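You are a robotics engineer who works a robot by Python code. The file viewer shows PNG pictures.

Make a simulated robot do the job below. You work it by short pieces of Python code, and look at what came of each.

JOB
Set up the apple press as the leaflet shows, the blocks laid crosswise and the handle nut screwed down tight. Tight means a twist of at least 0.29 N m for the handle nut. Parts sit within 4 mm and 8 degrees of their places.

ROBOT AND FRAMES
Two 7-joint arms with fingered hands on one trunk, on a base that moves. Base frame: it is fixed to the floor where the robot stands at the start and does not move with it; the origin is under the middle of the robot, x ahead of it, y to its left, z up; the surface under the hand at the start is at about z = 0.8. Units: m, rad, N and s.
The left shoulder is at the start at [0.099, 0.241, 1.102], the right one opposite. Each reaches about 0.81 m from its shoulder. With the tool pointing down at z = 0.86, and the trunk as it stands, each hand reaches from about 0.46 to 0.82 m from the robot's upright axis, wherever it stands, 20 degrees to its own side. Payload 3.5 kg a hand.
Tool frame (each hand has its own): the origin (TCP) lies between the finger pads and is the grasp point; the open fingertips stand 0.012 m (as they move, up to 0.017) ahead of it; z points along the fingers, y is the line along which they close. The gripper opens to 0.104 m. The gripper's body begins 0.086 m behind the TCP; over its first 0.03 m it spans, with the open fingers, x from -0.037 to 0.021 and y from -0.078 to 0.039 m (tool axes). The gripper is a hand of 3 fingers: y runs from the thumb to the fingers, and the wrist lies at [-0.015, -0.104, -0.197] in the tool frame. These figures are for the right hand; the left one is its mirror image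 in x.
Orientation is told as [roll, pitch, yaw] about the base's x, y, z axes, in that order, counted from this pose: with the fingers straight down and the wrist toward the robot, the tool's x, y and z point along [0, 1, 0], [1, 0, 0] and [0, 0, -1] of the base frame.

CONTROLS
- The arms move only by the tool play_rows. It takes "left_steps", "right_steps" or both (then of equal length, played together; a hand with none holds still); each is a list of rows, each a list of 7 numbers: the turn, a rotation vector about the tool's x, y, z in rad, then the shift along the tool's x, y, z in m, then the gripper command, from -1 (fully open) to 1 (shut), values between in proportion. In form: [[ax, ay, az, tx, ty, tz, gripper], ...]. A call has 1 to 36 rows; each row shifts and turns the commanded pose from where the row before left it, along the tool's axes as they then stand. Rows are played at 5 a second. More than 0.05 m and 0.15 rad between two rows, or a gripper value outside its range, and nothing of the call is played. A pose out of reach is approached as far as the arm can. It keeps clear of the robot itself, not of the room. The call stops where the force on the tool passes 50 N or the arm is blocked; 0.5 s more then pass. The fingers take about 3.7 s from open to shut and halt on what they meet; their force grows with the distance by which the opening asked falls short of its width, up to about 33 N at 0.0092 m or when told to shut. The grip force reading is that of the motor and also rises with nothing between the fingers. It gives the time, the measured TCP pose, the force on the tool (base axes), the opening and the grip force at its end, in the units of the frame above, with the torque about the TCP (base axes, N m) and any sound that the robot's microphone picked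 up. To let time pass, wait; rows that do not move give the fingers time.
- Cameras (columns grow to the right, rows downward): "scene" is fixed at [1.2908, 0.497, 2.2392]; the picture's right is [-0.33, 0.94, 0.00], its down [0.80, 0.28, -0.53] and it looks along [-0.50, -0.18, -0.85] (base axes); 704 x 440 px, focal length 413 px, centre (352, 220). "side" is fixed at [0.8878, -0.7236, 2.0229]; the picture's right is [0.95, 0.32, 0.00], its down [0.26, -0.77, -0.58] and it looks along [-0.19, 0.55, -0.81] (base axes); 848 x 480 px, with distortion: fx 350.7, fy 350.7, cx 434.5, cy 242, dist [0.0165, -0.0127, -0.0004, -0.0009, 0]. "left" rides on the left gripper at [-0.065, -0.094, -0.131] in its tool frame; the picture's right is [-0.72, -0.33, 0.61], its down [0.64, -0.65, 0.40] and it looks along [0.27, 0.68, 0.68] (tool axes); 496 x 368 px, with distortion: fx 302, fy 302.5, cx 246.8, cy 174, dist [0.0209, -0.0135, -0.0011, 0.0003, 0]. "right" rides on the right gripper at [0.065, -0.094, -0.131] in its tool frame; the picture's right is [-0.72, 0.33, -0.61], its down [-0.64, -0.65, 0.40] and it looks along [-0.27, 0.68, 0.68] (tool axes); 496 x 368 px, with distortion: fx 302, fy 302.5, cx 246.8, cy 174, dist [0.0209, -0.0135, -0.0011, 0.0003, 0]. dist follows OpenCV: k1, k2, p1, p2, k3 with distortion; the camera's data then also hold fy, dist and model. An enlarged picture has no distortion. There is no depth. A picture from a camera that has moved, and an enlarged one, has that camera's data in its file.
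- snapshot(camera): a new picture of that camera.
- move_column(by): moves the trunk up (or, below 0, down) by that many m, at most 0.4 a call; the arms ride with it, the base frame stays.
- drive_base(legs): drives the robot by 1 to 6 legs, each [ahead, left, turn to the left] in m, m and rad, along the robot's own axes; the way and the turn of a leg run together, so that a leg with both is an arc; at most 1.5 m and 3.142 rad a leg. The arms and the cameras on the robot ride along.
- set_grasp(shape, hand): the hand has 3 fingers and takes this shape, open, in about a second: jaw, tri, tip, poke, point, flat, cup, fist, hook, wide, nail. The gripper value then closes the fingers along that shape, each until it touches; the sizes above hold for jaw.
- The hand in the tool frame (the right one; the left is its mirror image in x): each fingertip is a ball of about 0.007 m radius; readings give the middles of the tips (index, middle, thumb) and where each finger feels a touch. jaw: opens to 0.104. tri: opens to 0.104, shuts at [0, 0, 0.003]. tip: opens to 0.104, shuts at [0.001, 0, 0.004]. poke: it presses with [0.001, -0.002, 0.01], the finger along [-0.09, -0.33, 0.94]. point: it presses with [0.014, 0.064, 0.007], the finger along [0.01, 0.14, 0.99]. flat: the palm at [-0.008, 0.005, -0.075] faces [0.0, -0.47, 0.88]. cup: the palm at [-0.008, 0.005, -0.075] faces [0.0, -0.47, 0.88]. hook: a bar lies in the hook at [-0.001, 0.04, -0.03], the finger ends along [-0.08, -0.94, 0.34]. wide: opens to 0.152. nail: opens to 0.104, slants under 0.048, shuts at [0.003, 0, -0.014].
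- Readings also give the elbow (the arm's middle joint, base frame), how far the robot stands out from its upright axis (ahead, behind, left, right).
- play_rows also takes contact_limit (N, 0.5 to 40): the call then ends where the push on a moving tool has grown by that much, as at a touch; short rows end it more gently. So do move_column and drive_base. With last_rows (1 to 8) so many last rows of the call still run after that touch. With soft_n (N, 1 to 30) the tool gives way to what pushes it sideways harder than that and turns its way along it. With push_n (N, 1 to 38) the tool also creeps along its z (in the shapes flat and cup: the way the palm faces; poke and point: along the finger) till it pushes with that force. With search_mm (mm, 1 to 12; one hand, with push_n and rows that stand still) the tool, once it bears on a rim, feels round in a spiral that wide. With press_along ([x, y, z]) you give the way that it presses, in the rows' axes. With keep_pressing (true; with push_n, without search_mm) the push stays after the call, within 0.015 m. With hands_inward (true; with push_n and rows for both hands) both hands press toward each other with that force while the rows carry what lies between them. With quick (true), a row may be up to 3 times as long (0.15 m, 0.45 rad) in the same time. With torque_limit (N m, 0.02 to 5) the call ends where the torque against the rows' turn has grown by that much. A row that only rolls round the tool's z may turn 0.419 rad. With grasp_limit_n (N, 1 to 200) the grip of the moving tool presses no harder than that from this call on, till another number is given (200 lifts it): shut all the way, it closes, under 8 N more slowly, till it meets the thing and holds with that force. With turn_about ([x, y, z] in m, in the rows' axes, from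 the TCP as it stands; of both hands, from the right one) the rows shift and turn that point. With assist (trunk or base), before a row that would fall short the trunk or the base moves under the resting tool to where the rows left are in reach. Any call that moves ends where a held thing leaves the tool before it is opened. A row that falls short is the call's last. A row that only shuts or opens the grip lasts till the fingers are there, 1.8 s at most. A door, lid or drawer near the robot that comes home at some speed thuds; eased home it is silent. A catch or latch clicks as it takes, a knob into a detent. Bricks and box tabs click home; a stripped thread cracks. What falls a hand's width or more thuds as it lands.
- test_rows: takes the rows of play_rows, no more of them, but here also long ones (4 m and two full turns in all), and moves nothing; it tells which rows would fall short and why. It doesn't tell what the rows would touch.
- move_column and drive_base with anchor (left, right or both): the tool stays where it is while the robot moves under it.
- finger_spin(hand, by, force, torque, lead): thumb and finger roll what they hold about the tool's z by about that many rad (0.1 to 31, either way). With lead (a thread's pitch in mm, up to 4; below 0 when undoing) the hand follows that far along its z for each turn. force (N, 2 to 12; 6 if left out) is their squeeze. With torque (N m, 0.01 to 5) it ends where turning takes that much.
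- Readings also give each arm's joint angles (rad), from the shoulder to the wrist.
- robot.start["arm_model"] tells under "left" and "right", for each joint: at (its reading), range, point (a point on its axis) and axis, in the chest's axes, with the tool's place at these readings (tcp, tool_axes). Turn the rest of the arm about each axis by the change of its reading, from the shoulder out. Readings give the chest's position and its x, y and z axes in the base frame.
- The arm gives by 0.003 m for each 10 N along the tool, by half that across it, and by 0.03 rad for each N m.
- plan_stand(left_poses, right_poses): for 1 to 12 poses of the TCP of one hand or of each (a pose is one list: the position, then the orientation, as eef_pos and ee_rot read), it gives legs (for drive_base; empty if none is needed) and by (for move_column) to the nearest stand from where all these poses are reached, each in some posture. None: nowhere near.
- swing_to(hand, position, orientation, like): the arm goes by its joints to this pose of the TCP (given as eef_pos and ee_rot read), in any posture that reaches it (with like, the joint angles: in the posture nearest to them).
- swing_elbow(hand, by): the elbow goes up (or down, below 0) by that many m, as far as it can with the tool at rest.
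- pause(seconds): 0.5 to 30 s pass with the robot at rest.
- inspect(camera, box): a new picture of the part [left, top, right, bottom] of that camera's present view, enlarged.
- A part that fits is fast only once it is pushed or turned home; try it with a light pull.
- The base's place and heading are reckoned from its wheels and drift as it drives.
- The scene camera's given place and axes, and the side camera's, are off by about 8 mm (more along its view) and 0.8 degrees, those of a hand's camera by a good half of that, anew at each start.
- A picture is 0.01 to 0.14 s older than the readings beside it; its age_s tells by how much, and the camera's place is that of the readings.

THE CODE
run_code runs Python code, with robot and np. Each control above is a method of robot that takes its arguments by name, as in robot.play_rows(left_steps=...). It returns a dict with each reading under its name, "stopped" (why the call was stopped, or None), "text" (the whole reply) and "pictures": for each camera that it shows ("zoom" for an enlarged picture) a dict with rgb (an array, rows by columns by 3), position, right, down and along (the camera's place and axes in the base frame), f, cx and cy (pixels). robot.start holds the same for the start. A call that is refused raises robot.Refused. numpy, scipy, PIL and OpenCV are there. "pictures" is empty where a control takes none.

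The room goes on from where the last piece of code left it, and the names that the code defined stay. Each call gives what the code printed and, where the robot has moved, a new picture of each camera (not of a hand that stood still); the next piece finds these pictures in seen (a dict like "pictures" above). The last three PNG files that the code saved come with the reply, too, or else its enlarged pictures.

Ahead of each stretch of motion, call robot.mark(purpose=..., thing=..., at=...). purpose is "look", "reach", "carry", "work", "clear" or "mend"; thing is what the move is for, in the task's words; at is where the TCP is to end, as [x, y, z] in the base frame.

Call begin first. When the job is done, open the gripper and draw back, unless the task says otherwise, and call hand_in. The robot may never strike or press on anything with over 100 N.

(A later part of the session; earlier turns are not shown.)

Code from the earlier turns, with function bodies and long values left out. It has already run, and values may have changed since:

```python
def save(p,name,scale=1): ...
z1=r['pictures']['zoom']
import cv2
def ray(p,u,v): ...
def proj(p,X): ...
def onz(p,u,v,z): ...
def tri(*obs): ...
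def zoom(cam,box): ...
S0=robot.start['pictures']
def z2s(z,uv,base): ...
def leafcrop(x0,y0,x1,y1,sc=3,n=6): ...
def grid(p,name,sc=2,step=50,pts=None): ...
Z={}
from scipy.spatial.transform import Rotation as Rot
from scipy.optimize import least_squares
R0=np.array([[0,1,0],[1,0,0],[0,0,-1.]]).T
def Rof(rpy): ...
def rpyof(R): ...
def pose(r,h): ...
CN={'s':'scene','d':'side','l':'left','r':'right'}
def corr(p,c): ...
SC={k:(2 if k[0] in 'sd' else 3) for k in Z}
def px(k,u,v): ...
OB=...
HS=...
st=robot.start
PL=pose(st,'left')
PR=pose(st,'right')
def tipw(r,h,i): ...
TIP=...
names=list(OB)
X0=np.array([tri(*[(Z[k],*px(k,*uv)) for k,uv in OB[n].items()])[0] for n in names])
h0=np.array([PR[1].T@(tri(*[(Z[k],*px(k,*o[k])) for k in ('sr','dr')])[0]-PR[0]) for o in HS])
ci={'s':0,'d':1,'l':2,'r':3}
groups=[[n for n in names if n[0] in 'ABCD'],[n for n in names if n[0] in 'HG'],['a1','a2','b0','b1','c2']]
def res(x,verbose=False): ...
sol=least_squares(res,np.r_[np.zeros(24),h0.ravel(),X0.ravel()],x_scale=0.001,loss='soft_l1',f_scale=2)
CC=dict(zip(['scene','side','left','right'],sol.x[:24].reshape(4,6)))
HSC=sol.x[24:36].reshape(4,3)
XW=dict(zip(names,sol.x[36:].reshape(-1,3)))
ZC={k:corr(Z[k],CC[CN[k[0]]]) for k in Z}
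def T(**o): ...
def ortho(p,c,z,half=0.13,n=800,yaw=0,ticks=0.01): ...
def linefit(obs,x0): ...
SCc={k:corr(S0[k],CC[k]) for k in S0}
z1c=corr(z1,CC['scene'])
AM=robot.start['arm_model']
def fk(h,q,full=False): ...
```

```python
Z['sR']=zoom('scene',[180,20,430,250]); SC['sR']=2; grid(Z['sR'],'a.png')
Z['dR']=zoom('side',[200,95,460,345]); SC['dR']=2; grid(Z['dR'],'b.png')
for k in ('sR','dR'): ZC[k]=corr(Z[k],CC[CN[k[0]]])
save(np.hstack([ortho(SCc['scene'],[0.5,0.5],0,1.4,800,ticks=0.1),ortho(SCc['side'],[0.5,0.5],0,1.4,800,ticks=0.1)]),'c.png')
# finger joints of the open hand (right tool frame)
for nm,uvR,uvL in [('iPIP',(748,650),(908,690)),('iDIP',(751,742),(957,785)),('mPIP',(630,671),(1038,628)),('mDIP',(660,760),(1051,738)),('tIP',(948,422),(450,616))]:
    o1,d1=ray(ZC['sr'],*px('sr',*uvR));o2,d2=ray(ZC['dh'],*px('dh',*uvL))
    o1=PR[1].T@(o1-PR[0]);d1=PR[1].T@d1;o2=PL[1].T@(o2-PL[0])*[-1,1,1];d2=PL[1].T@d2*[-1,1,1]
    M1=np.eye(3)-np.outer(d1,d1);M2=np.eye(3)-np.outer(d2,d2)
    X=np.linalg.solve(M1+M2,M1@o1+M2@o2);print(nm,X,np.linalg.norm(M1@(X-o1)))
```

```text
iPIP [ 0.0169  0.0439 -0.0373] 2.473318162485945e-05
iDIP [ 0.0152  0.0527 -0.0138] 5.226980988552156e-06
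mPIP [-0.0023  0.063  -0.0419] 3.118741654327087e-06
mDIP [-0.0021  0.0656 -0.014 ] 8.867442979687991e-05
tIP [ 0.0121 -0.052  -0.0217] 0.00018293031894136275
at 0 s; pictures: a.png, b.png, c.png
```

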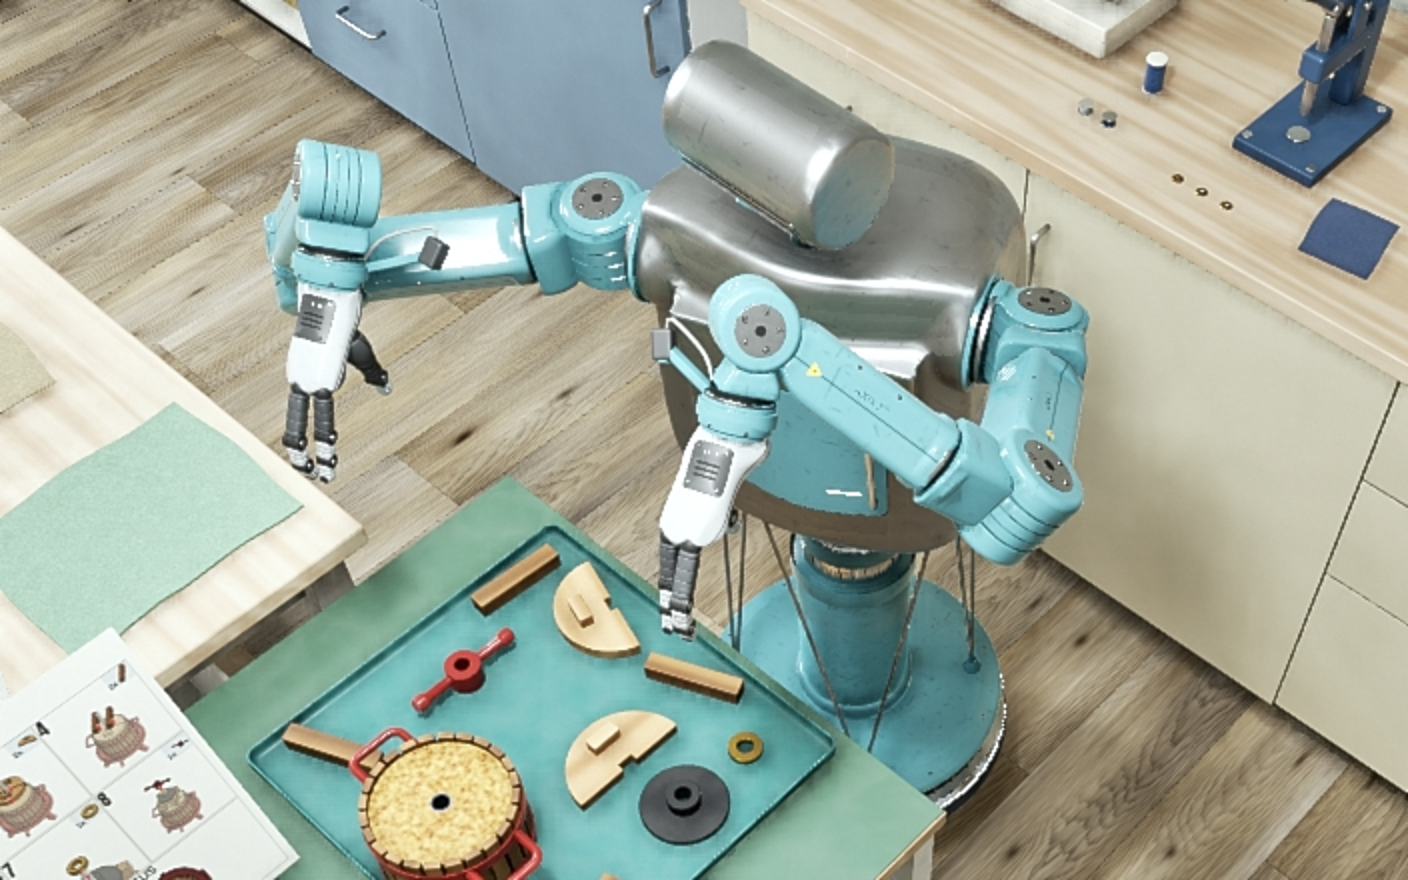

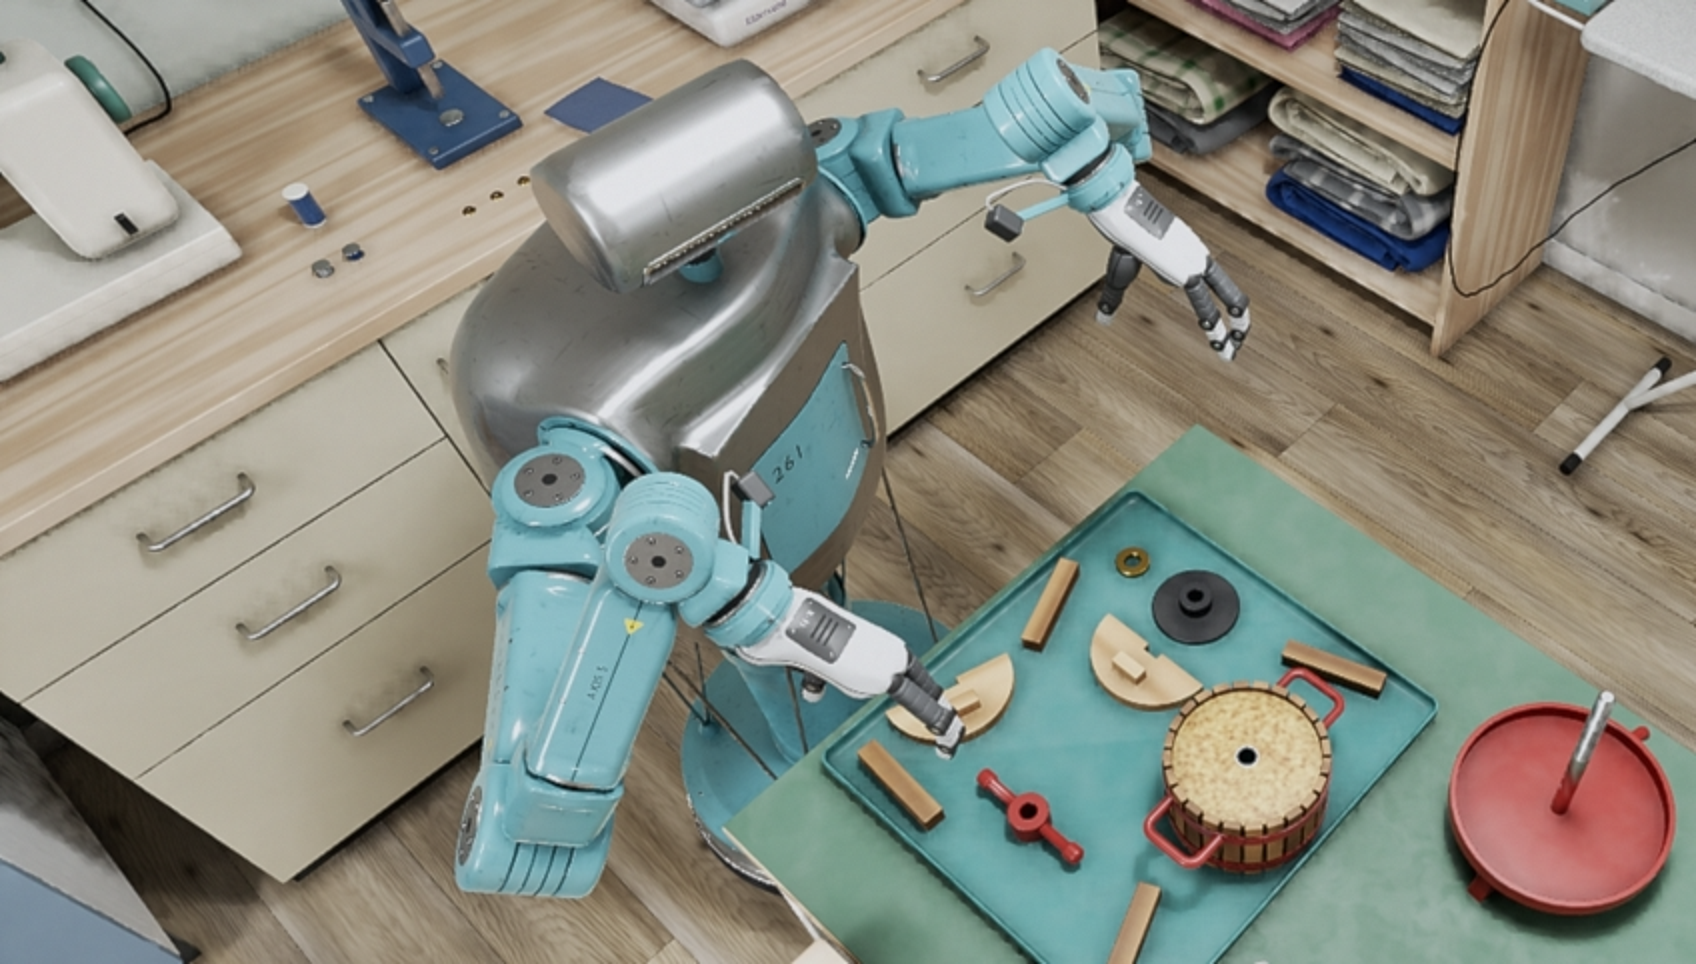

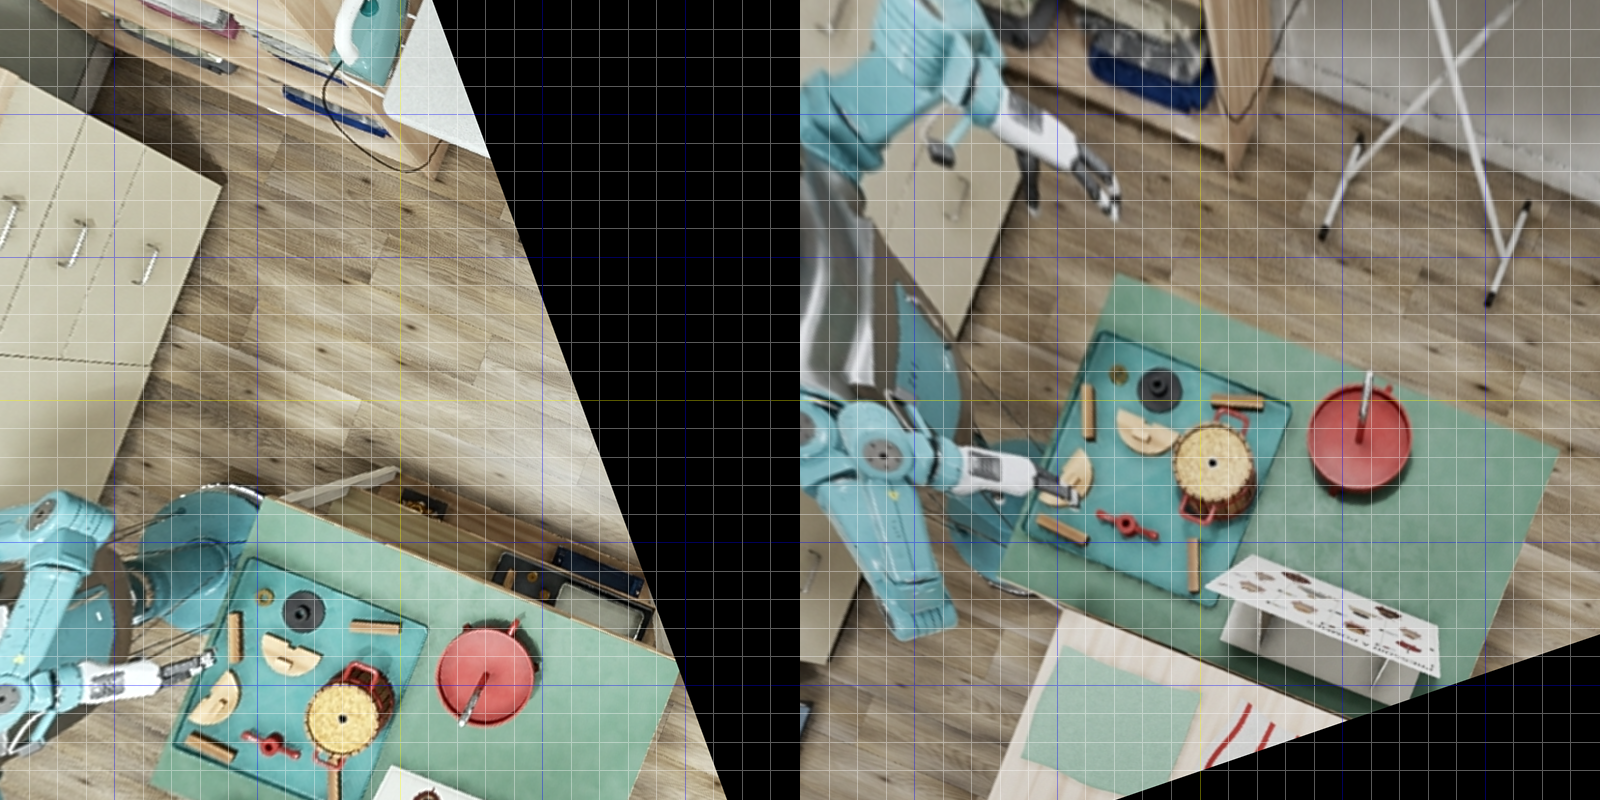

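```python
deg=np.pi/180
def Rx(a): return Rot.from_rotvec([a,0,0]).as_matrix()
def Ry(a): return Rot.from_rotvec([0,a,0]).as_matrix()
def Rz(a): c,s=np.cos(a),np.sin(a); return np.array([[c,-s,0],[s,c,0],[0,0,1]])
def uv_(a): return np.array([np.cos(a),np.sin(a),0])
def Rt(psi,lean=0,tilt=0): return Rz(psi)@R0@Ry(lean)@Rx(tilt)   # lean>0: hand's top goes toward tool -x (right)
E_=np.array([0.0288,0,-0.3016]);F_=np.array([-0.0288,0,-0.2783])
T0=np.array([[0,0.7986,-0.6018],[1,0,0],[0,-0.6018,-0.7986]])
LIM=np.array(AM['left']['range'])
q4s=np.linspace(0.2,2.9,400);ds=np.array([np.linalg.norm(E_+Ry(-q)@F_) for q in q4s])
PH=np.linspace(-np.pi,np.pi,90,endpoint=False)
def ik(h,p,R,cp,Cx):
    s=1 if h=='left' else -1
    pc=Cx.T@(p-cp);Rc=Cx.T@R
    S=np.array([0.02,s*0.2405,0]);W=pc+Rc@np.array([s*0.0151,-0.1044,-0.1972]);w=W-S;d=np.linalg.norm(w)
    if d>ds[0] or d<ds[-1]: return None,d
    q4=np.interp(-d,-ds,q4s);R4=Ry(-q4);v=(E_+R4@F_)/d;n=w/d
    ax=np.cross(v,n);Ra=Rot.from_rotvec(ax/np.linalg.norm(ax)*np.arccos(np.clip(v@n,-1,1)))
    Ru=Rot.from_rotvec(PH[:,None]*n)*Ra
    a=Ru.as_euler('YXZ');b=(Rot.from_matrix(R4.T)*Ru.inv()*Rot.from_matrix(Rc@T0.T)).as_euler('ZYZ')
    Q=np.c_[-a[:,0],s*a[:,1],s*a[:,2],np.full(len(PH),q4),s*b[:,0],-b[:,1],s*b[:,2]]
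    El=S+Ru.apply(E_)
    return (Q,El,cp+El@Cx.T),d
def marg(h,p,R,cp,Cx,full=False):
    o,d=ik(h,p,R,cp,Cx)
    if o is None: m=-0.2-10*max(d-ds[0],ds[-1]-d); return (m,None,d) if full else m
    Q,El,Ew=o;s=1 if h=='left' else -1
    m=np.minimum(Q-LIM[:,0],LIM[:,1]-Q).min(1)
    m=np.minimum(m,(0.578-d)*12)
    m=np.minimum(m,np.maximum(s*El[:,1]-0.25,El[:,0]-0.22)*8)
    m=np.minimum(m,(Ew[:,2]-0.92)*8)
    i=m.argmax(); return (m[i],Q[i],d) if full else m[i]
def chest(x,y,hd,dz=0,pitch=0.223):
    return np.array([x,y,0])+Rz(hd)@np.array([0.081*pitch/0.223,0,1.107+dz]),Rz(hd)@Ry(pitch)
print(marg('left',*PL,*chest(0,0,0),True),st['left_joint angles'])
print(marg('right',*PR,*chest(0,0,0),True),st['right_joint angles'])
SP=60.3*deg;HA=SP-np.pi/2;PC=np.array([0.9869,-0.096,0]);zz=np.array([0,0,1.])
cen=lambda L:np.mean([XW[L+str(i)] for i in range(4)],0)
def both(p,psi,lean=0): return [(h,np.array(p),Rt(psi*deg,lean*deg)) for h in('left','right')]
jobs={
'bask':[[('left',PC+0.089*uv_(HA)+zz*z,Rt(-119.7*deg,-10*deg)) for z in(0.925,1.15)]+[('right',PC-0.089*uv_(HA)+zz*z,Rt(-119.7*deg,10*deg)) for z in(0.925,1.15)]]}
def pp(pick,psis,place,psis2,hi=1.11):
    return [[(h,np.array(pick),Rt(a*deg)),(h,np.array(place),Rt(b*deg)),(h,np.r_[place[:2],hi],Rt(b*deg))] for h in('left','right') for a in psis for b in psis2]
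jobs['H1']=pp([0.538,-0.077,0.835],[-22.2],PC-0.039*uv_(SP)+zz*0.966,[-29.7],1.02)
jobs['H2']=pp([0.395,-0.174,0.835],[-129.4],PC+0.039*uv_(SP)+zz*0.966,[-29.7],1.02)
jobs['A']=pp(cen('A'),[-88.7],PC+0.03*uv_(HA)+zz*0.97,[-119.7])
jobs['D']=pp(cen('D'),[-88.8],PC-0.03*uv_(HA)+zz*0.97,[-119.7],1.03)
jobs['B']=pp(cen('B'),[-4.2],PC+0.03*uv_(SP)+zz*0.99,[-29.7],1.03)
jobs['C']=pp(cen('C'),[-25.2],PC-0.03*uv_(SP)+zz*0.99,[-29.7],1.03)+pp(cen('C'),[-115.2],PC-0.03*uv_(SP)+zz*0.99,[-119.7],1.03)
jobs['plate']=pp(XW['plate'],[-50,-90,-130],PC+zz*1.01,[-60])
jobs['washer']=pp(XW['washer'],[-50,-90,-130],PC+zz*1.01,[-60])
jobs['nut']=pp(XW['nut'],[-115],PC+zz*1.05,[-30])
def score(x,y,hd,dz,pitch,v=False):
    cp,Cx=chest(x,y,hd,dz,pitch);o={}
    for k,opts in jobs.items():
        ms=[min(marg(h,p,R,cp,Cx) for h,p,R in op) for op in opts];o[k]=(round(max(ms),2),int(np.argmax(ms)))
    return o if v else min(a for a,b in o.values())
TU,TV=uv_(-21.3*deg),uv_(68.7*deg)
import time;t0=time.time();out=[]
for dz,pitch in((0,0.223),(0.1,0.223),(0.1,0.1)):
  for u in(0.55,0.65,0.75,0.85):
    for hd in(-70,-80,-90,-100):
        xy=u*TU+0.72*TV;o=score(xy[0],xy[1],hd*deg,dz,pitch,True);out.append((min(a for a,b in o.values()),dz,pitch,u,hd,o))
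out.sort(key=lambda a:-a[0])
for o in out[:10]: print(o[:5],{k:(float(a),b) for k,(a,b) in o[5].items()})
print(time.time()-t0)
```

```text
(np.float64(0.45832945840839656), array([ 2.5087,  0.3981, -1.627 ,  1.5542,  1.6369, -1.5434,  1.1534]), np.float64(0.4541189311944235)) [2.058, 0.276, -0.979, 1.546, 1.152, -2.011, 1.066]
(np.float64(0.3838924270934889), array([ 2.4662,  1.2826, -1.532 ,  2.0503,  1.607 , -1.6232,  0.7679]), np.float64(0.35075836105089486)) [1.635, 1.077, -0.504, 2.049, 1.388, -2.011, 0.737]
(np.float64(0.24), 0.1, 0.223, 0.65, -70) {'bask': (0.26, 0), 'H1': (0.68, 1), 'H2': (0.53, 1), 'A': (0.25, 1), 'D': (0.35, 1), 'B': (0.35, 1), 'C': (0.39, 3), 'plate': (0.24, 3), 'washer': (0.47, 3), 'nut': (0.61, 1)}
(np.float64(0.21), 0.1, 0.223, 0.65, -80) {'bask': (0.31, 0), 'H1': (0.72, 1), 'H2': (0.72, 1), 'A': (0.21, 1), 'D': (0.21, 1), 'B': (0.47, 1), 'C': (0.33, 3), 'plate': (0.26, 3), 'washer': (0.45, 3), 'nut': (0.67, 1)}
(np.float64(0.13), 0.1, 0.1, 0.65, -70) {'bask': (0.25, 0), 'H1': (0.9, 1), 'H2': (0.72, 1), 'A': (0.38, 1), 'D': (0.13, 1), 'B': (0.5, 1), 'C': (0.2, 3), 'plate': (0.31, 3), 'washer': (0.5, 3), 'nut': (0.81, 1)}
(np.float64(0.1), 0, 0.223, 0.75, -90) {'bask': (0.28, 0), 'H1': (0.75, 1), 'H2': (0.58, 1), 'A': (0.1, 1), 'D': (0.21, 1), 'B': (0.37, 1), 'C': (0.13, 3), 'plate': (0.29, 3), 'washer': (0.46, 3), 'nut': (0.6, 1)}
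(np.float64(0.09), 0.1, 0.223, 0.75, -80) {'bask': (0.16, 0), 'H1': (0.56, 1), 'H2': (0.36, 1), 'A': (0.22, 1), 'D': (0.33, 1), 'B': (0.38, 1), 'C': (0.09, 3), 'plate': (0.36, 3), 'washer': (0.36, 3), 'nut': (0.46, 1)}
(np.float64(0.08), 0, 0.223, 0.65, -80) {'bask': (0.27, 0), 'H1': (0.66, 1), 'H2': (0.67, 1), 'A': (0.08, 1), 'D': (0.2, 1), 'B': (0.31, 1), 'C': (0.26, 3), 'plate': (0.09, 3), 'washer': (0.27, 3), 'nut': (0.53, 1)}
(np.float64(0.07), 0, 0.223, 0.65, -70) {'bask': (0.21, 0), 'H1': (0.61, 1), 'H2': (0.55, 1), 'A': (0.08, 1), 'D': (0.24, 1), 'B': (0.18, 1), 'C': (0.2, 3), 'plate': (0.07, 3), 'washer': (0.29, 3), 'nut': (0.72, 1)}
(np.float64(0.06), 0, 0.223, 0.75, -80) {'bask': (0.11, 0), 'H1': (0.58, 1), 'H2': (0.39, 1), 'A': (0.06, 1), 'D': (0.33, 1), 'B': (0.25, 1), 'C': (0.3, 3), 'plate': (0.26, 3), 'washer': (0.39, 3), 'nut': (0.58, 1)}
(np.float64(0.06), 0.1, 0.223, 0.55, -70) {'bask': (0.16, 0), 'H1': (0.74, 1), 'H2': (0.69, 1), 'A': (0.06, 1), 'D': (0.18, 1), 'B': (0.48, 1), 'C': (0.29, 3), 'plate': (0.15, 3), 'washer': (0.27, 3), 'nut': (0.69, 1)}
(np.float64(-0.0), 0.1, 0.223, 0.75, -70) {'bask': (-0.0, 0), 'H1': (0.37, 1), 'H2': (0.18, 1), 'A': (0.4, 1), 'D': (0.29, 1), 'B': (0.2, 1), 'C': (0.2, 3), 'plate': (0.17, 3), 'washer': (0.17, 3), 'nut': (0.28, 1)}
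1.8135106563568115
at 0 s; pictures: none, as the robot has not moved
```

```python
from scipy.spatial.transform import Slerp
last=dict(robot.start); G={'left':-1.0,'right':-1.0}
OW=[np.eye(3),np.zeros(3)]   # world = OW[0] @ odom + OW[1]
def upd(r,show=True):
    global last
    last={**last,**{k:v for k,v in r.items() if k!='pictures'}}
    if show: brief(r)
    return r
def wpose(h,r=None):
    p,R=pose(r or last,h); return OW[0]@p+OW[1],OW[0]@R
def toO(p): return OW[0].T@(np.array(p)-OW[1])
def angs(R):
    e=Rot.from_matrix(R@R0.T).as_euler('ZXY'); return np.round(e/deg,2)  # psi, lean, tilt
KNOWN=set(robot.start.keys())
def brief(r,hands=('left','right')):
    print('t',r.get('t'),'stopped:',r.get('stopped'),{k:v for k,v in r.items() if k not in KNOWN})
    for h in hands:
        if h+'_eef_pos' in r:
            p,R=wpose(h,r); print(' ',h,p,angs(R),'F',r[h+'_contact_force'],'T',r[h+'_ft_torque'],'w',r[h+'_grip_width'],'gf',r[h+'_gripper_force'],'q',np.round(r[h+'_joint angles'],2))
def gw(w,full=0.104): return float(np.clip(1-2*w/full,-1,1))
def mark(purpose,thing,at): robot.mark(purpose=purpose,thing=thing,at=[float(a) for a in toO(at)])
def base_w():
    x,y,hd=last['robot x, y, heading']; p=OW[0]@np.array([x,y,0])+OW[1]; return np.array([p[0],p[1],hd+np.arctan2(OW[0][1,0],OW[0][0,0])])
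def leg(a,b):
    d=Rz(-a[2])[:2,:2]@(np.array(b[:2])-a[:2]);th=b[2]-a[2]
    if abs(th)>1e-6:
        V=np.array([[np.sin(th),-(1-np.cos(th))],[1-np.cos(th),np.sin(th)]])/th; d=np.linalg.solve(V,d)
    return [float(d[0]),float(d[1]),float(th)]
BK=XW['bask'].copy();BPSI=-20.7*deg
gl=np.r_[BK[:2],0.882]+0.089*uv_(BPSI+np.pi/2);gr=np.r_[BK[:2],0.882]-0.089*uv_(BPSI+np.pi/2)
tgt=np.r_[(0.045*TU+0.11*TV)[:2],-22*deg]
for dz,z in((0,0),(0.1,0.27)):
    print(marg('left',gl+zz*z,Rt(BPSI,-10*deg),*chest(*tgt,dz),True),marg('right',gr+zz*z,Rt(BPSI,10*deg),*chest(*tgt,dz),True))
print('top of right hand',Rt(0,10*deg)@[0,0,-0.2],angs(Rt(0.1,10*deg,3*deg)))
mark('reach','basket',gr)
r=upd(robot.drive_base(legs=[leg(base_w(),tgt)])); print(r['text'],tgt)
```

```text
(np.float64(0.7975548320356811), array([ 1.7105,  0.4639, -1.5405,  1.4591,  0.9848, -1.1082,  1.203 ]), np.float64(0.4709558436688433)) (np.float64(0.8390583499125057), array([ 1.7218,  0.4823, -1.5561,  1.4386,  1.0314, -1.0582,  1.1262]), np.float64(0.4744390566938335))
(np.float64(0.6900428891087151), array([ 2.0774,  0.4167, -1.5455,  1.3385,  1.3416, -1.2716,  1.0531]), np.float64(0.4907556929908046)) (np.float64(0.7280555746508046), array([ 2.0883,  0.4333, -1.5696,  1.317 ,  1.3894, -1.2291,  0.9748]), np.float64(0.49409934429584856))
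top of right hand [ 0.     -0.0347  0.197 ] [ 5.73 10.    3.  ]
t 1.7 stopped: None {}
  left [ 0.6069 -0.0565  1.1725] [-22.92  -0.06  -0.  ] F [-0.5, 0.2, -0.3] T [0.01, -0.02, 0.0] w 0.1033 gf 0.2 q [ 2.06  0.28 -0.98  1.55  1.15 -2.01  1.07]
  right [ 0.3752 -0.4001  1.1219] [-22.92  -0.06  -0.06] F [-0.2, 0.2, -0.1] T [0.01, -0.02, 0.0] w 0.1037 gf 0.0 q [ 1.64  1.08 -0.5   2.05  1.39 -2.01  0.74]
t: 1.7
left_eef_pos: [0.6069, -0.0565, 1.1725]
left_ee_rot: [-0.001, 0.0, -0.4]
left_contact_force: [-0.5, 0.2, -0.3]
left_ft_torque: [0.01, -0.02, 0.0]
left_grip_width: 0.1033
left_gripper_force: 0.2
left_shape: jaw
left_fingertips: [[-0.0062, 0.0583, 0.0034], [0.0114, 0.0593, 0.0039], [-0.0003, -0.0586, 0.002]]
left_joint angles: [2.058, 0.276, -0.979, 1.546, 1.152, -2.011, 1.066]
left_elbow: [0.5538, 0.2129, 1.1977]
right_eef_pos: [0.3752, -0.4001, 1.1219]
right_ee_rot: [-0.001, -0.001, -0.4]
right_contact_force: [-0.2, 0.2, -0.1]
right_ft_torque: [0.01, -0.02, 0.0]
right_grip_width: 0.1037
right_gripper_force: 0.0
right_shape: jaw
right_fingertips: [[0.0064, 0.0577, 0.0029], [-0.0116, 0.0593, 0.0043], [-0.0005, -0.0585, 0.002]]
right_joint angles: [1.635, 1.077, -0.504, 2.049, 1.388, -2.011, 0.737]
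right_elbow: [0.1261, -0.4754, 1.1048]
trunk travel left (down, up): [-0.2, 0.554]
robot x, y, heading: [0.0818, 0.0852, -0.403]
stands out: [0.614, 0.24, 0.372, 0.577]
chest position: [0.1566, 0.0545, 1.1058]
chest axes: [[0.8982, -0.3801, -0.2208], [0.3897, 0.9209, 0.0002], [0.2032, -0.0863, 0.9753]] [ 0.0819  0.0861 -0.384 ]
at 2 s; pictures: scene, right, left, side
```

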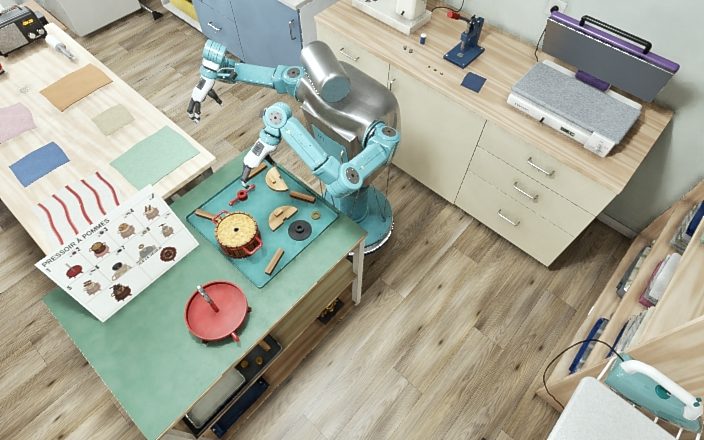

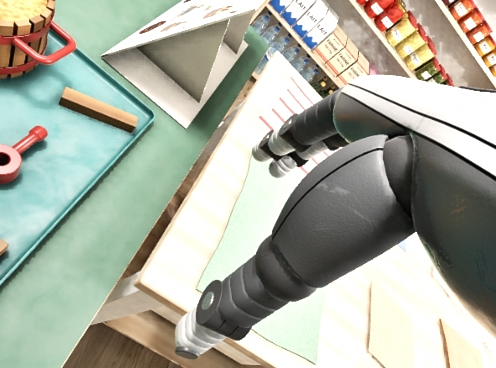

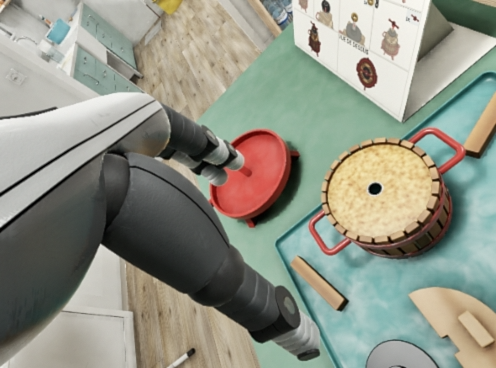

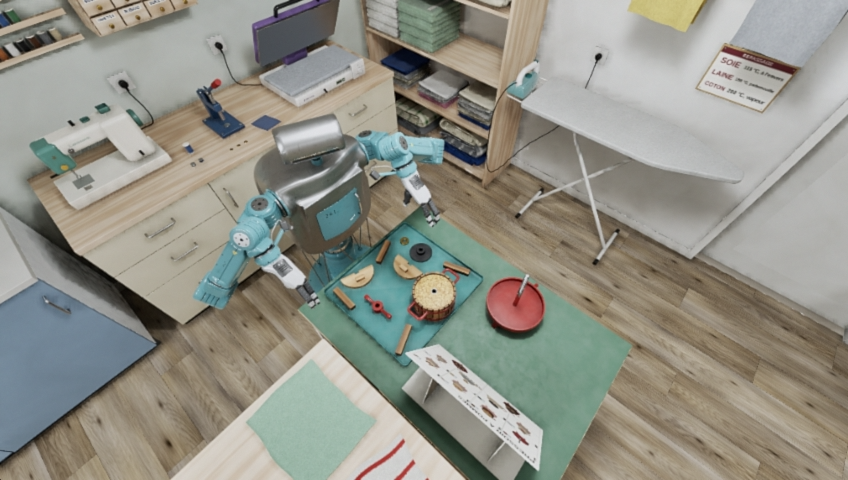

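```python
def cam_now(cam):
    if cam in('scene','side'): return SCc[cam]
    return cw(robot.snapshot(camera=cam)['pictures'][cam],cam)
def cw(p,cam):
    q=corr(p,CC[cam])
    if cam in('left','right'):
        for k in('right','down','along'): q[k]=OW[0]@q[k]
        q['position']=OW[0]@q['position']+OW[1]
    q['raw']=p;q['cam']=cam
    return q
def look(cam,X,half=0.08,n=1):
    b=cam_now(cam);c=proj(b,X)[0];z=(np.array(X)-b['position'])@b['along']
    H_,W_=b['rgb'].shape[:2];hh=min(max(half*b['f']/z,H_/14),H_/2);hw=hh*W_/H_
    c=np.clip(c,[hw,hh],[W_-hw,H_-hh])
    box=[max(c[0]-hw,0),max(c[1]-hh,0),min(c[0]+hw,W_),min(c[1]+hh,H_)]
    ps=[zoom(cam,box) for i in range(n)];p=dict(ps[0]);p['rgb']=np.mean([q['rgb'] for q in ps],0).astype(np.uint8)
    return cw(p,cam)
def screwW(h,P=None):
    p,R=P or wpose(h);return p+(HSC*([-1,1,1] if h=='left' else 1))@R.T
def rect(p,S,half,res=0.0002):
    c=S.mean(0);e1=S[0]+S[2]-S[1]-S[3];e1/=np.linalg.norm(e1);e2=S[2]+S[3]-S[0]-S[1];e2-=e1*(e1@e2);e2/=np.linalg.norm(e2)
    n=int(round(half/res));s=np.arange(-n,n+1)*res;U,V=np.meshgrid(s,s)
    uv=proj(p,(c+U[...,None]*e1+V[...,None]*e2).reshape(-1,3)).reshape(2*n+1,2*n+1,2).astype(np.float32)
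    im=cv2.remap(p['rgb'],uv[...,0],uv[...,1],cv2.INTER_CUBIC)
    return im,c,e1,e2,n,np.c_[(S-c)@e1,(S-c)@e2]/res+n
def bp(im): g=im.mean(2).astype(np.float32);return cv2.GaussianBlur(g,(0,0),1.2)-cv2.GaussianBlur(g,(0,0),6)
im,c,e1,e2,n,sp=rect(ZC['dr'],screwW('right',PR),0.03)
g=bp(im);TPL=np.mean([cv2.getRectSubPix(g,(27,27),tuple(map(float,s))) for s in sp],0);TPL=np.mean([np.rot90(TPL,k) for k in range(4)],0).astype(np.float32)
def find_screws(h,cam,srch=0.012):
    S=screwW(h);p=look(cam,S.mean(0),0.06,2)
    im,c,e1,e2,n,sp=rect(p,S,0.022+srch)
    m=cv2.matchTemplate(cv2.copyMakeBorder(bp(im),13,13,13,13,cv2.BORDER_REFLECT),TPL,cv2.TM_CCOEFF_NORMED)
    k=int(srch/0.0002);tot=sum(cv2.getRectSubPix(cv2.dilate(m,np.ones((3,3))),(2*k+1,2*k+1),tuple(map(float,s))) for s in sp)
    iy,ix=np.unravel_index(tot.argmax(),tot.shape);off=np.array([ix-k,iy-k]);obs=[];im=im.copy()
    for i,s in enumerate(sp):
        q=np.round(s+off).astype(int);w=m[q[1]-4:q[1]+5,q[0]-4:q[0]+5];jy,jx=np.unravel_index(w.argmax(),w.shape);q=q+[jx-4,jy-4]
        if w.max()>0.6 and tot.max()>2.2:
            a=m[q[1],q[0]-1:q[0]+2];b=m[q[1]-1:q[1]+2,q[0]]
            qq=q+np.clip([0.5*(a[0]-a[2])/(a[0]-2*a[1]+a[2]),0.5*(b[0]-b[2])/(b[0]-2*b[1]+b[2])],-.5,.5)
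            X=c+(qq[0]-n)*0.0002*e1+(qq[1]-n)*0.0002*e2;obs.append((h,i,p,proj(p,X)[0]));cv2.circle(im,tuple(map(int,q)),14,(0,255,0),1)
    return obs,cv2.resize(im,(300,300))
SLOG=[]
def register(hands=('left','right'),srch=0.012,apply=True,name='s.png'):
    obs=[];ims=[]
    for h in hands:
        for cam in('scene','side'):
            o,im=find_screws(h,cam,srch);obs+=o;ims.append(im)
    if name: save(np.hstack(ims),name)
    SLOG.append([(h,i,{k:v for k,v in p['raw'].items() if k!='rgb'},p['cam'],uv,pose(last,h),tuple(last['robot x, y, heading'])) for h,i,p,uv in obs])
    for h in hands:
        oo=[o for o in obs if o[0]==h];cs=[o[2]['cam'] for o in oo];print(h,{c:cs.count(c) for c in set(cs)},end=' ')
        if not oo: print();continue
        A=1e-3*np.eye(3);b=np.zeros(3);S=screwW(h)
        for _,i,p,uv in oo:
            o,d=ray(p,*uv);M=np.eye(3)-np.outer(d,d);A+=M;b+=M@(o-S[i])
        print('seen minus reckoned (mm)',np.round(np.linalg.solve(A,b)*1000,1))
    if apply and obs:
        c0=np.mean([screwW(h).mean(0) for h in hands],0)
        def f(x):
            out=[]
            for h,i,p,uv in obs:
                X=Rz(x[3])@(screwW(h)[i]-c0)+c0+x[:3];o,d=ray(p,*uv);out+=list(np.cross(d,X-o)/0.0003)
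            return out+[x[2]/0.001,x[3]/0.03]
        s=least_squares(f,np.zeros(4),x_scale=0.001,loss='soft_l1');x=s.x
        OW[1]=Rz(x[3])@(OW[1]-c0)+c0+x[:3];OW[0]=Rz(x[3])@OW[0]
        print('applied',x,'rms mm',np.sqrt(np.mean(s.fun**2))*0.3)
register(srch=0.025)
p=look('left',[0.8,-0.37,0.88],0.09);save(p,'a.png',2)
```

```text
left {'scene': 3, 'side': 2} seen minus reckoned (mm) [1.2 0.6 0.6]
right {'side': 4} seen minus reckoned (mm) [1.4 0.2 1.1]
applied [ 0.001   0.0005  0.0005 -0.0004] rms mm 0.09770296634564672
at 2 s; pictures: s.png, a.png
```

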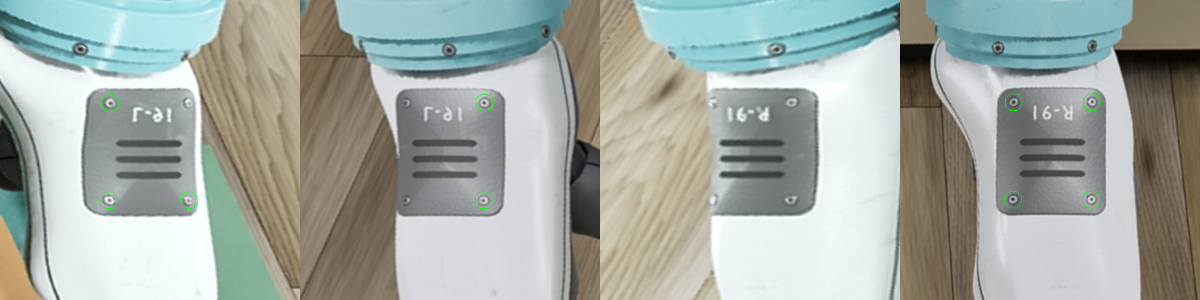

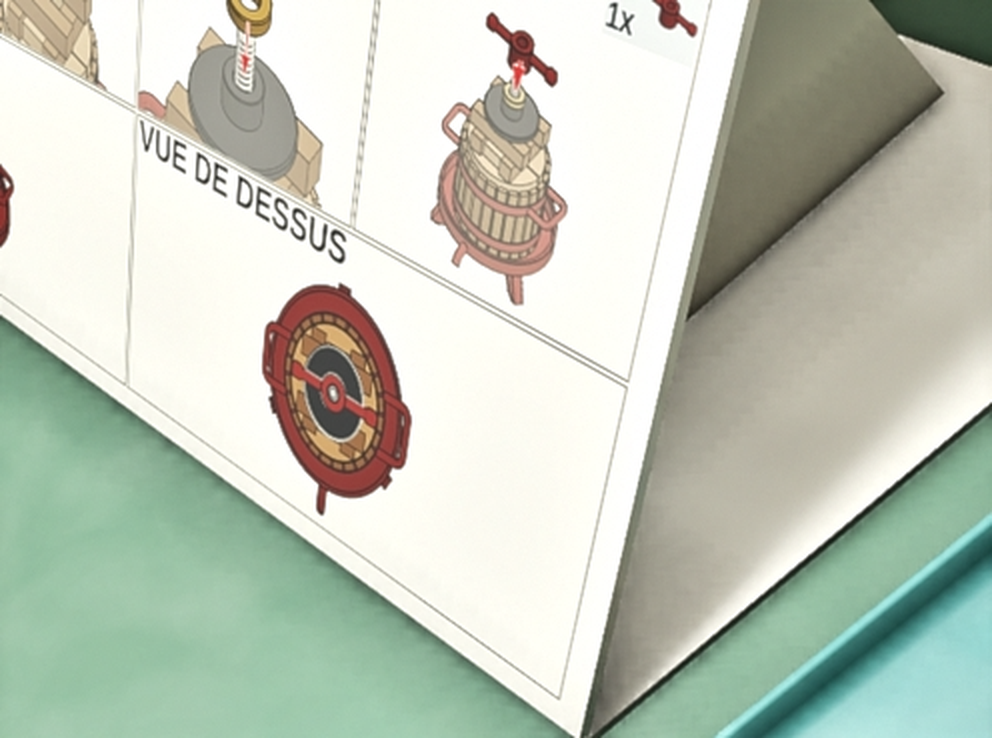

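```python
def sm(t): t=np.clip(t,0,1); return t*t*(3-2*t)
def state(h):
    p,R=wpose(h); return np.r_[p,Rot.from_matrix(R@R0.T).as_euler('ZXY')]
def S6(p,psi,lean=0,tilt=0): return np.r_[p,psi*deg,lean*deg,tilt*deg]
def P6(s): return s[:3].copy(),Rt(*s[3:])
def flow(s0,segs):
    # segs: (target state, first row, last row); overlapping segments blend
    N=int(max(s[2] for s in segs));out=[]
    for k in range(N+1):
        s=np.array(s0,float);prev=np.array(s0,float)
        for tg,a,b in segs: s=s+(tg-prev)*sm((k-a)/(b-a));prev=tg
        out.append(s)
    return out
def rows_of(poses,g):
    rows=[];g=np.broadcast_to(g,len(poses)-1)
    for (p0,Ra),(p1,Rb),gg in zip(poses[:-1],poses[1:],g):
        rows.append([float(a) for a in np.r_[Rot.from_matrix(Ra.T@Rb).as_rotvec(),Ra.T@(p1-p0),gg]])
    return rows
def plan(h,segs,g=None):
    return rows_of([P6(s) for s in flow(state(h),segs)],G[h] if g is None else g)
def chk(rows): a=np.array(rows); return len(a),np.linalg.norm(a[:,:3],axis=1).max().round(3),np.linalg.norm(a[:,3:6],axis=1).max().round(4)
def play(left=None,right=None,show=True,**kw):
    a={}
    if left is not None: a['left_steps']=left
    if right is not None: a['right_steps']=right
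    r=robot.play_rows(**a,**kw)
    if left is not None: G['left']=left[-1][6]
    if right is not None: G['right']=right[-1][6]
    upd(r,False)
    if show: brief(r,[h for h,x in(('left',left),('right',right)) if x is not None])
    return r
def test(left=None,right=None):
    a={}
    if left is not None: a['left_steps']=left;print('L',chk(left))
    if right is not None: a['right_steps']=right;print('R',chk(right))
    r=robot.test_rows(**a);print(r['text']);return r
def still(g,n): return [[0,0,0,0,0,0,float(g)]]*n
L=plan('left',[(S6(gl+zz*0.14,-20.7,-10),0,12),(S6(gl+zz*0.05,-20.7,-10),8,17)],gw(0.092))
Rr=plan('right',[(S6(gr+zz*0.14,-20.7,10),0,13),(S6(gr+zz*0.05,-20.7,10),8,17)],gw(0.092))
r=test(L,Rr);print({k:v for k,v in r.items() if k!='text'})
```

```text
L (17, np.float64(0.022), np.float64(0.0242))
R (17, np.float64(0.021), np.float64(0.0393))
every row is in reach
left fingertips at the last pose, as now bent (base frame): [[0.78, -0.111, 0.93], [0.787, -0.096, 0.926], [0.673, -0.064, 0.93]]
right fingertips at the last pose, as now bent (base frame): [[0.721, -0.266, 0.929], [0.716, -0.282, 0.925], [0.609, -0.23, 0.929]]
{'stopped': None, 'every row is in reach': '', 'left fingertips at the last pose, as now bent (base frame)': [[0.78, -0.111, 0.93], [0.787, -0.096, 0.926], [0.673, -0.064, 0.93]], 'right fingertips at the last pose, as now bent (base frame)': [[0.721, -0.266, 0.929], [0.716, -0.282, 0.925], [0.609, -0.23, 0.929]], 'pictures': {}}
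at 2 s; pictures: scene, side
```

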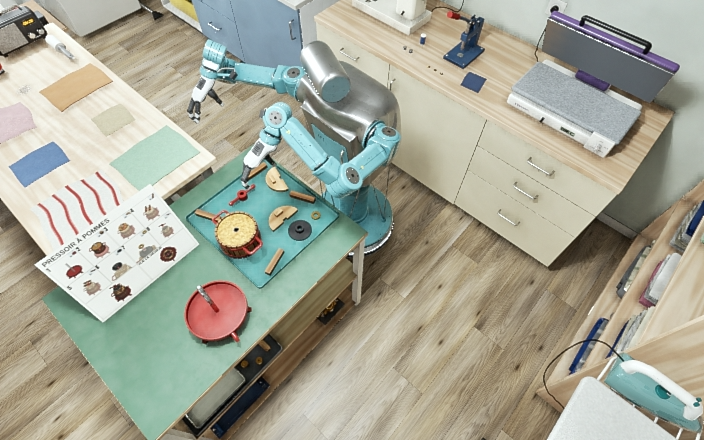

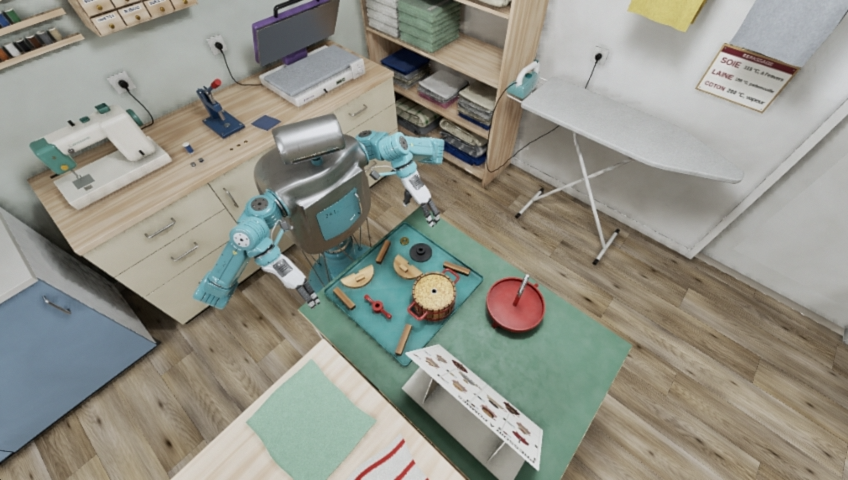

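```python
mark('reach','basket',gr)
r=play(L,Rr)
print(r['left_fingertips'],r['right_fingertips'],r['chest position'])
register(apply=False,name=None)
def tips(h): p,R=wpose(h); return p+np.array(last[h+'_fingertips'])@R.T
V={}
def show(X,half=0.1,cams=('scene','side'),pts=None,n=1):
    for c,nm in zip(cams,'abc'):
        V[c]=look(c,X,half,n); grid(V[c],nm+'.png',2,pts=pts)
def TV_(**o): return tri(*[(V[k],(u+.5)/2-.5,(v+.5)/2-.5) for k,(u,v) in o.items()])
show(BK+zz*0.02,0.15,pts=np.vstack([tips('left'),tips('right')]))
```

```text
t 5.5 stopped: None {"left joints allow a turn about the tool's z of": [1.571, -1.396], "right joints allow a turn about the tool's z of": [1.396, -1.396]}
  left [ 0.73   -0.0852  0.9332] [-20.78  -9.68  -0.12] F [0.4, 0.4, 0.1] T [-0.01, 0.0, 0.0] w 0.0913 gf 0.1 q [ 1.64  0.46 -1.27  1.49  0.94 -1.32  1.09]
  right [ 0.6656 -0.2513  0.9314] [-20.47   9.91  -0.06] F [-0.4, 0.3, 0.2] T [0.02, 0.01, 0.0] w 0.0912 gf 0.1 q [ 1.55  0.4  -1.11  1.43  0.88 -1.35  0.92]
[[-0.0065, 0.0527, 0.0043], [0.0112, 0.0539, 0.0037], [-0.0003, -0.0549, 0.0032]] [[0.0058, 0.0535, 0.0041], [-0.0109, 0.0533, 0.0048], [-0.0001, -0.0537, 0.0035]] [0.1571, 0.0549, 1.1056]
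left {'scene': 2, 'side': 2} seen minus reckoned (mm) [-2.   2.3  0. ]
right {'side': 4} seen minus reckoned (mm) [-2.2  0.9  0.9]
at 6 s; pictures: scene, right, left, side, a.png, b.png
```

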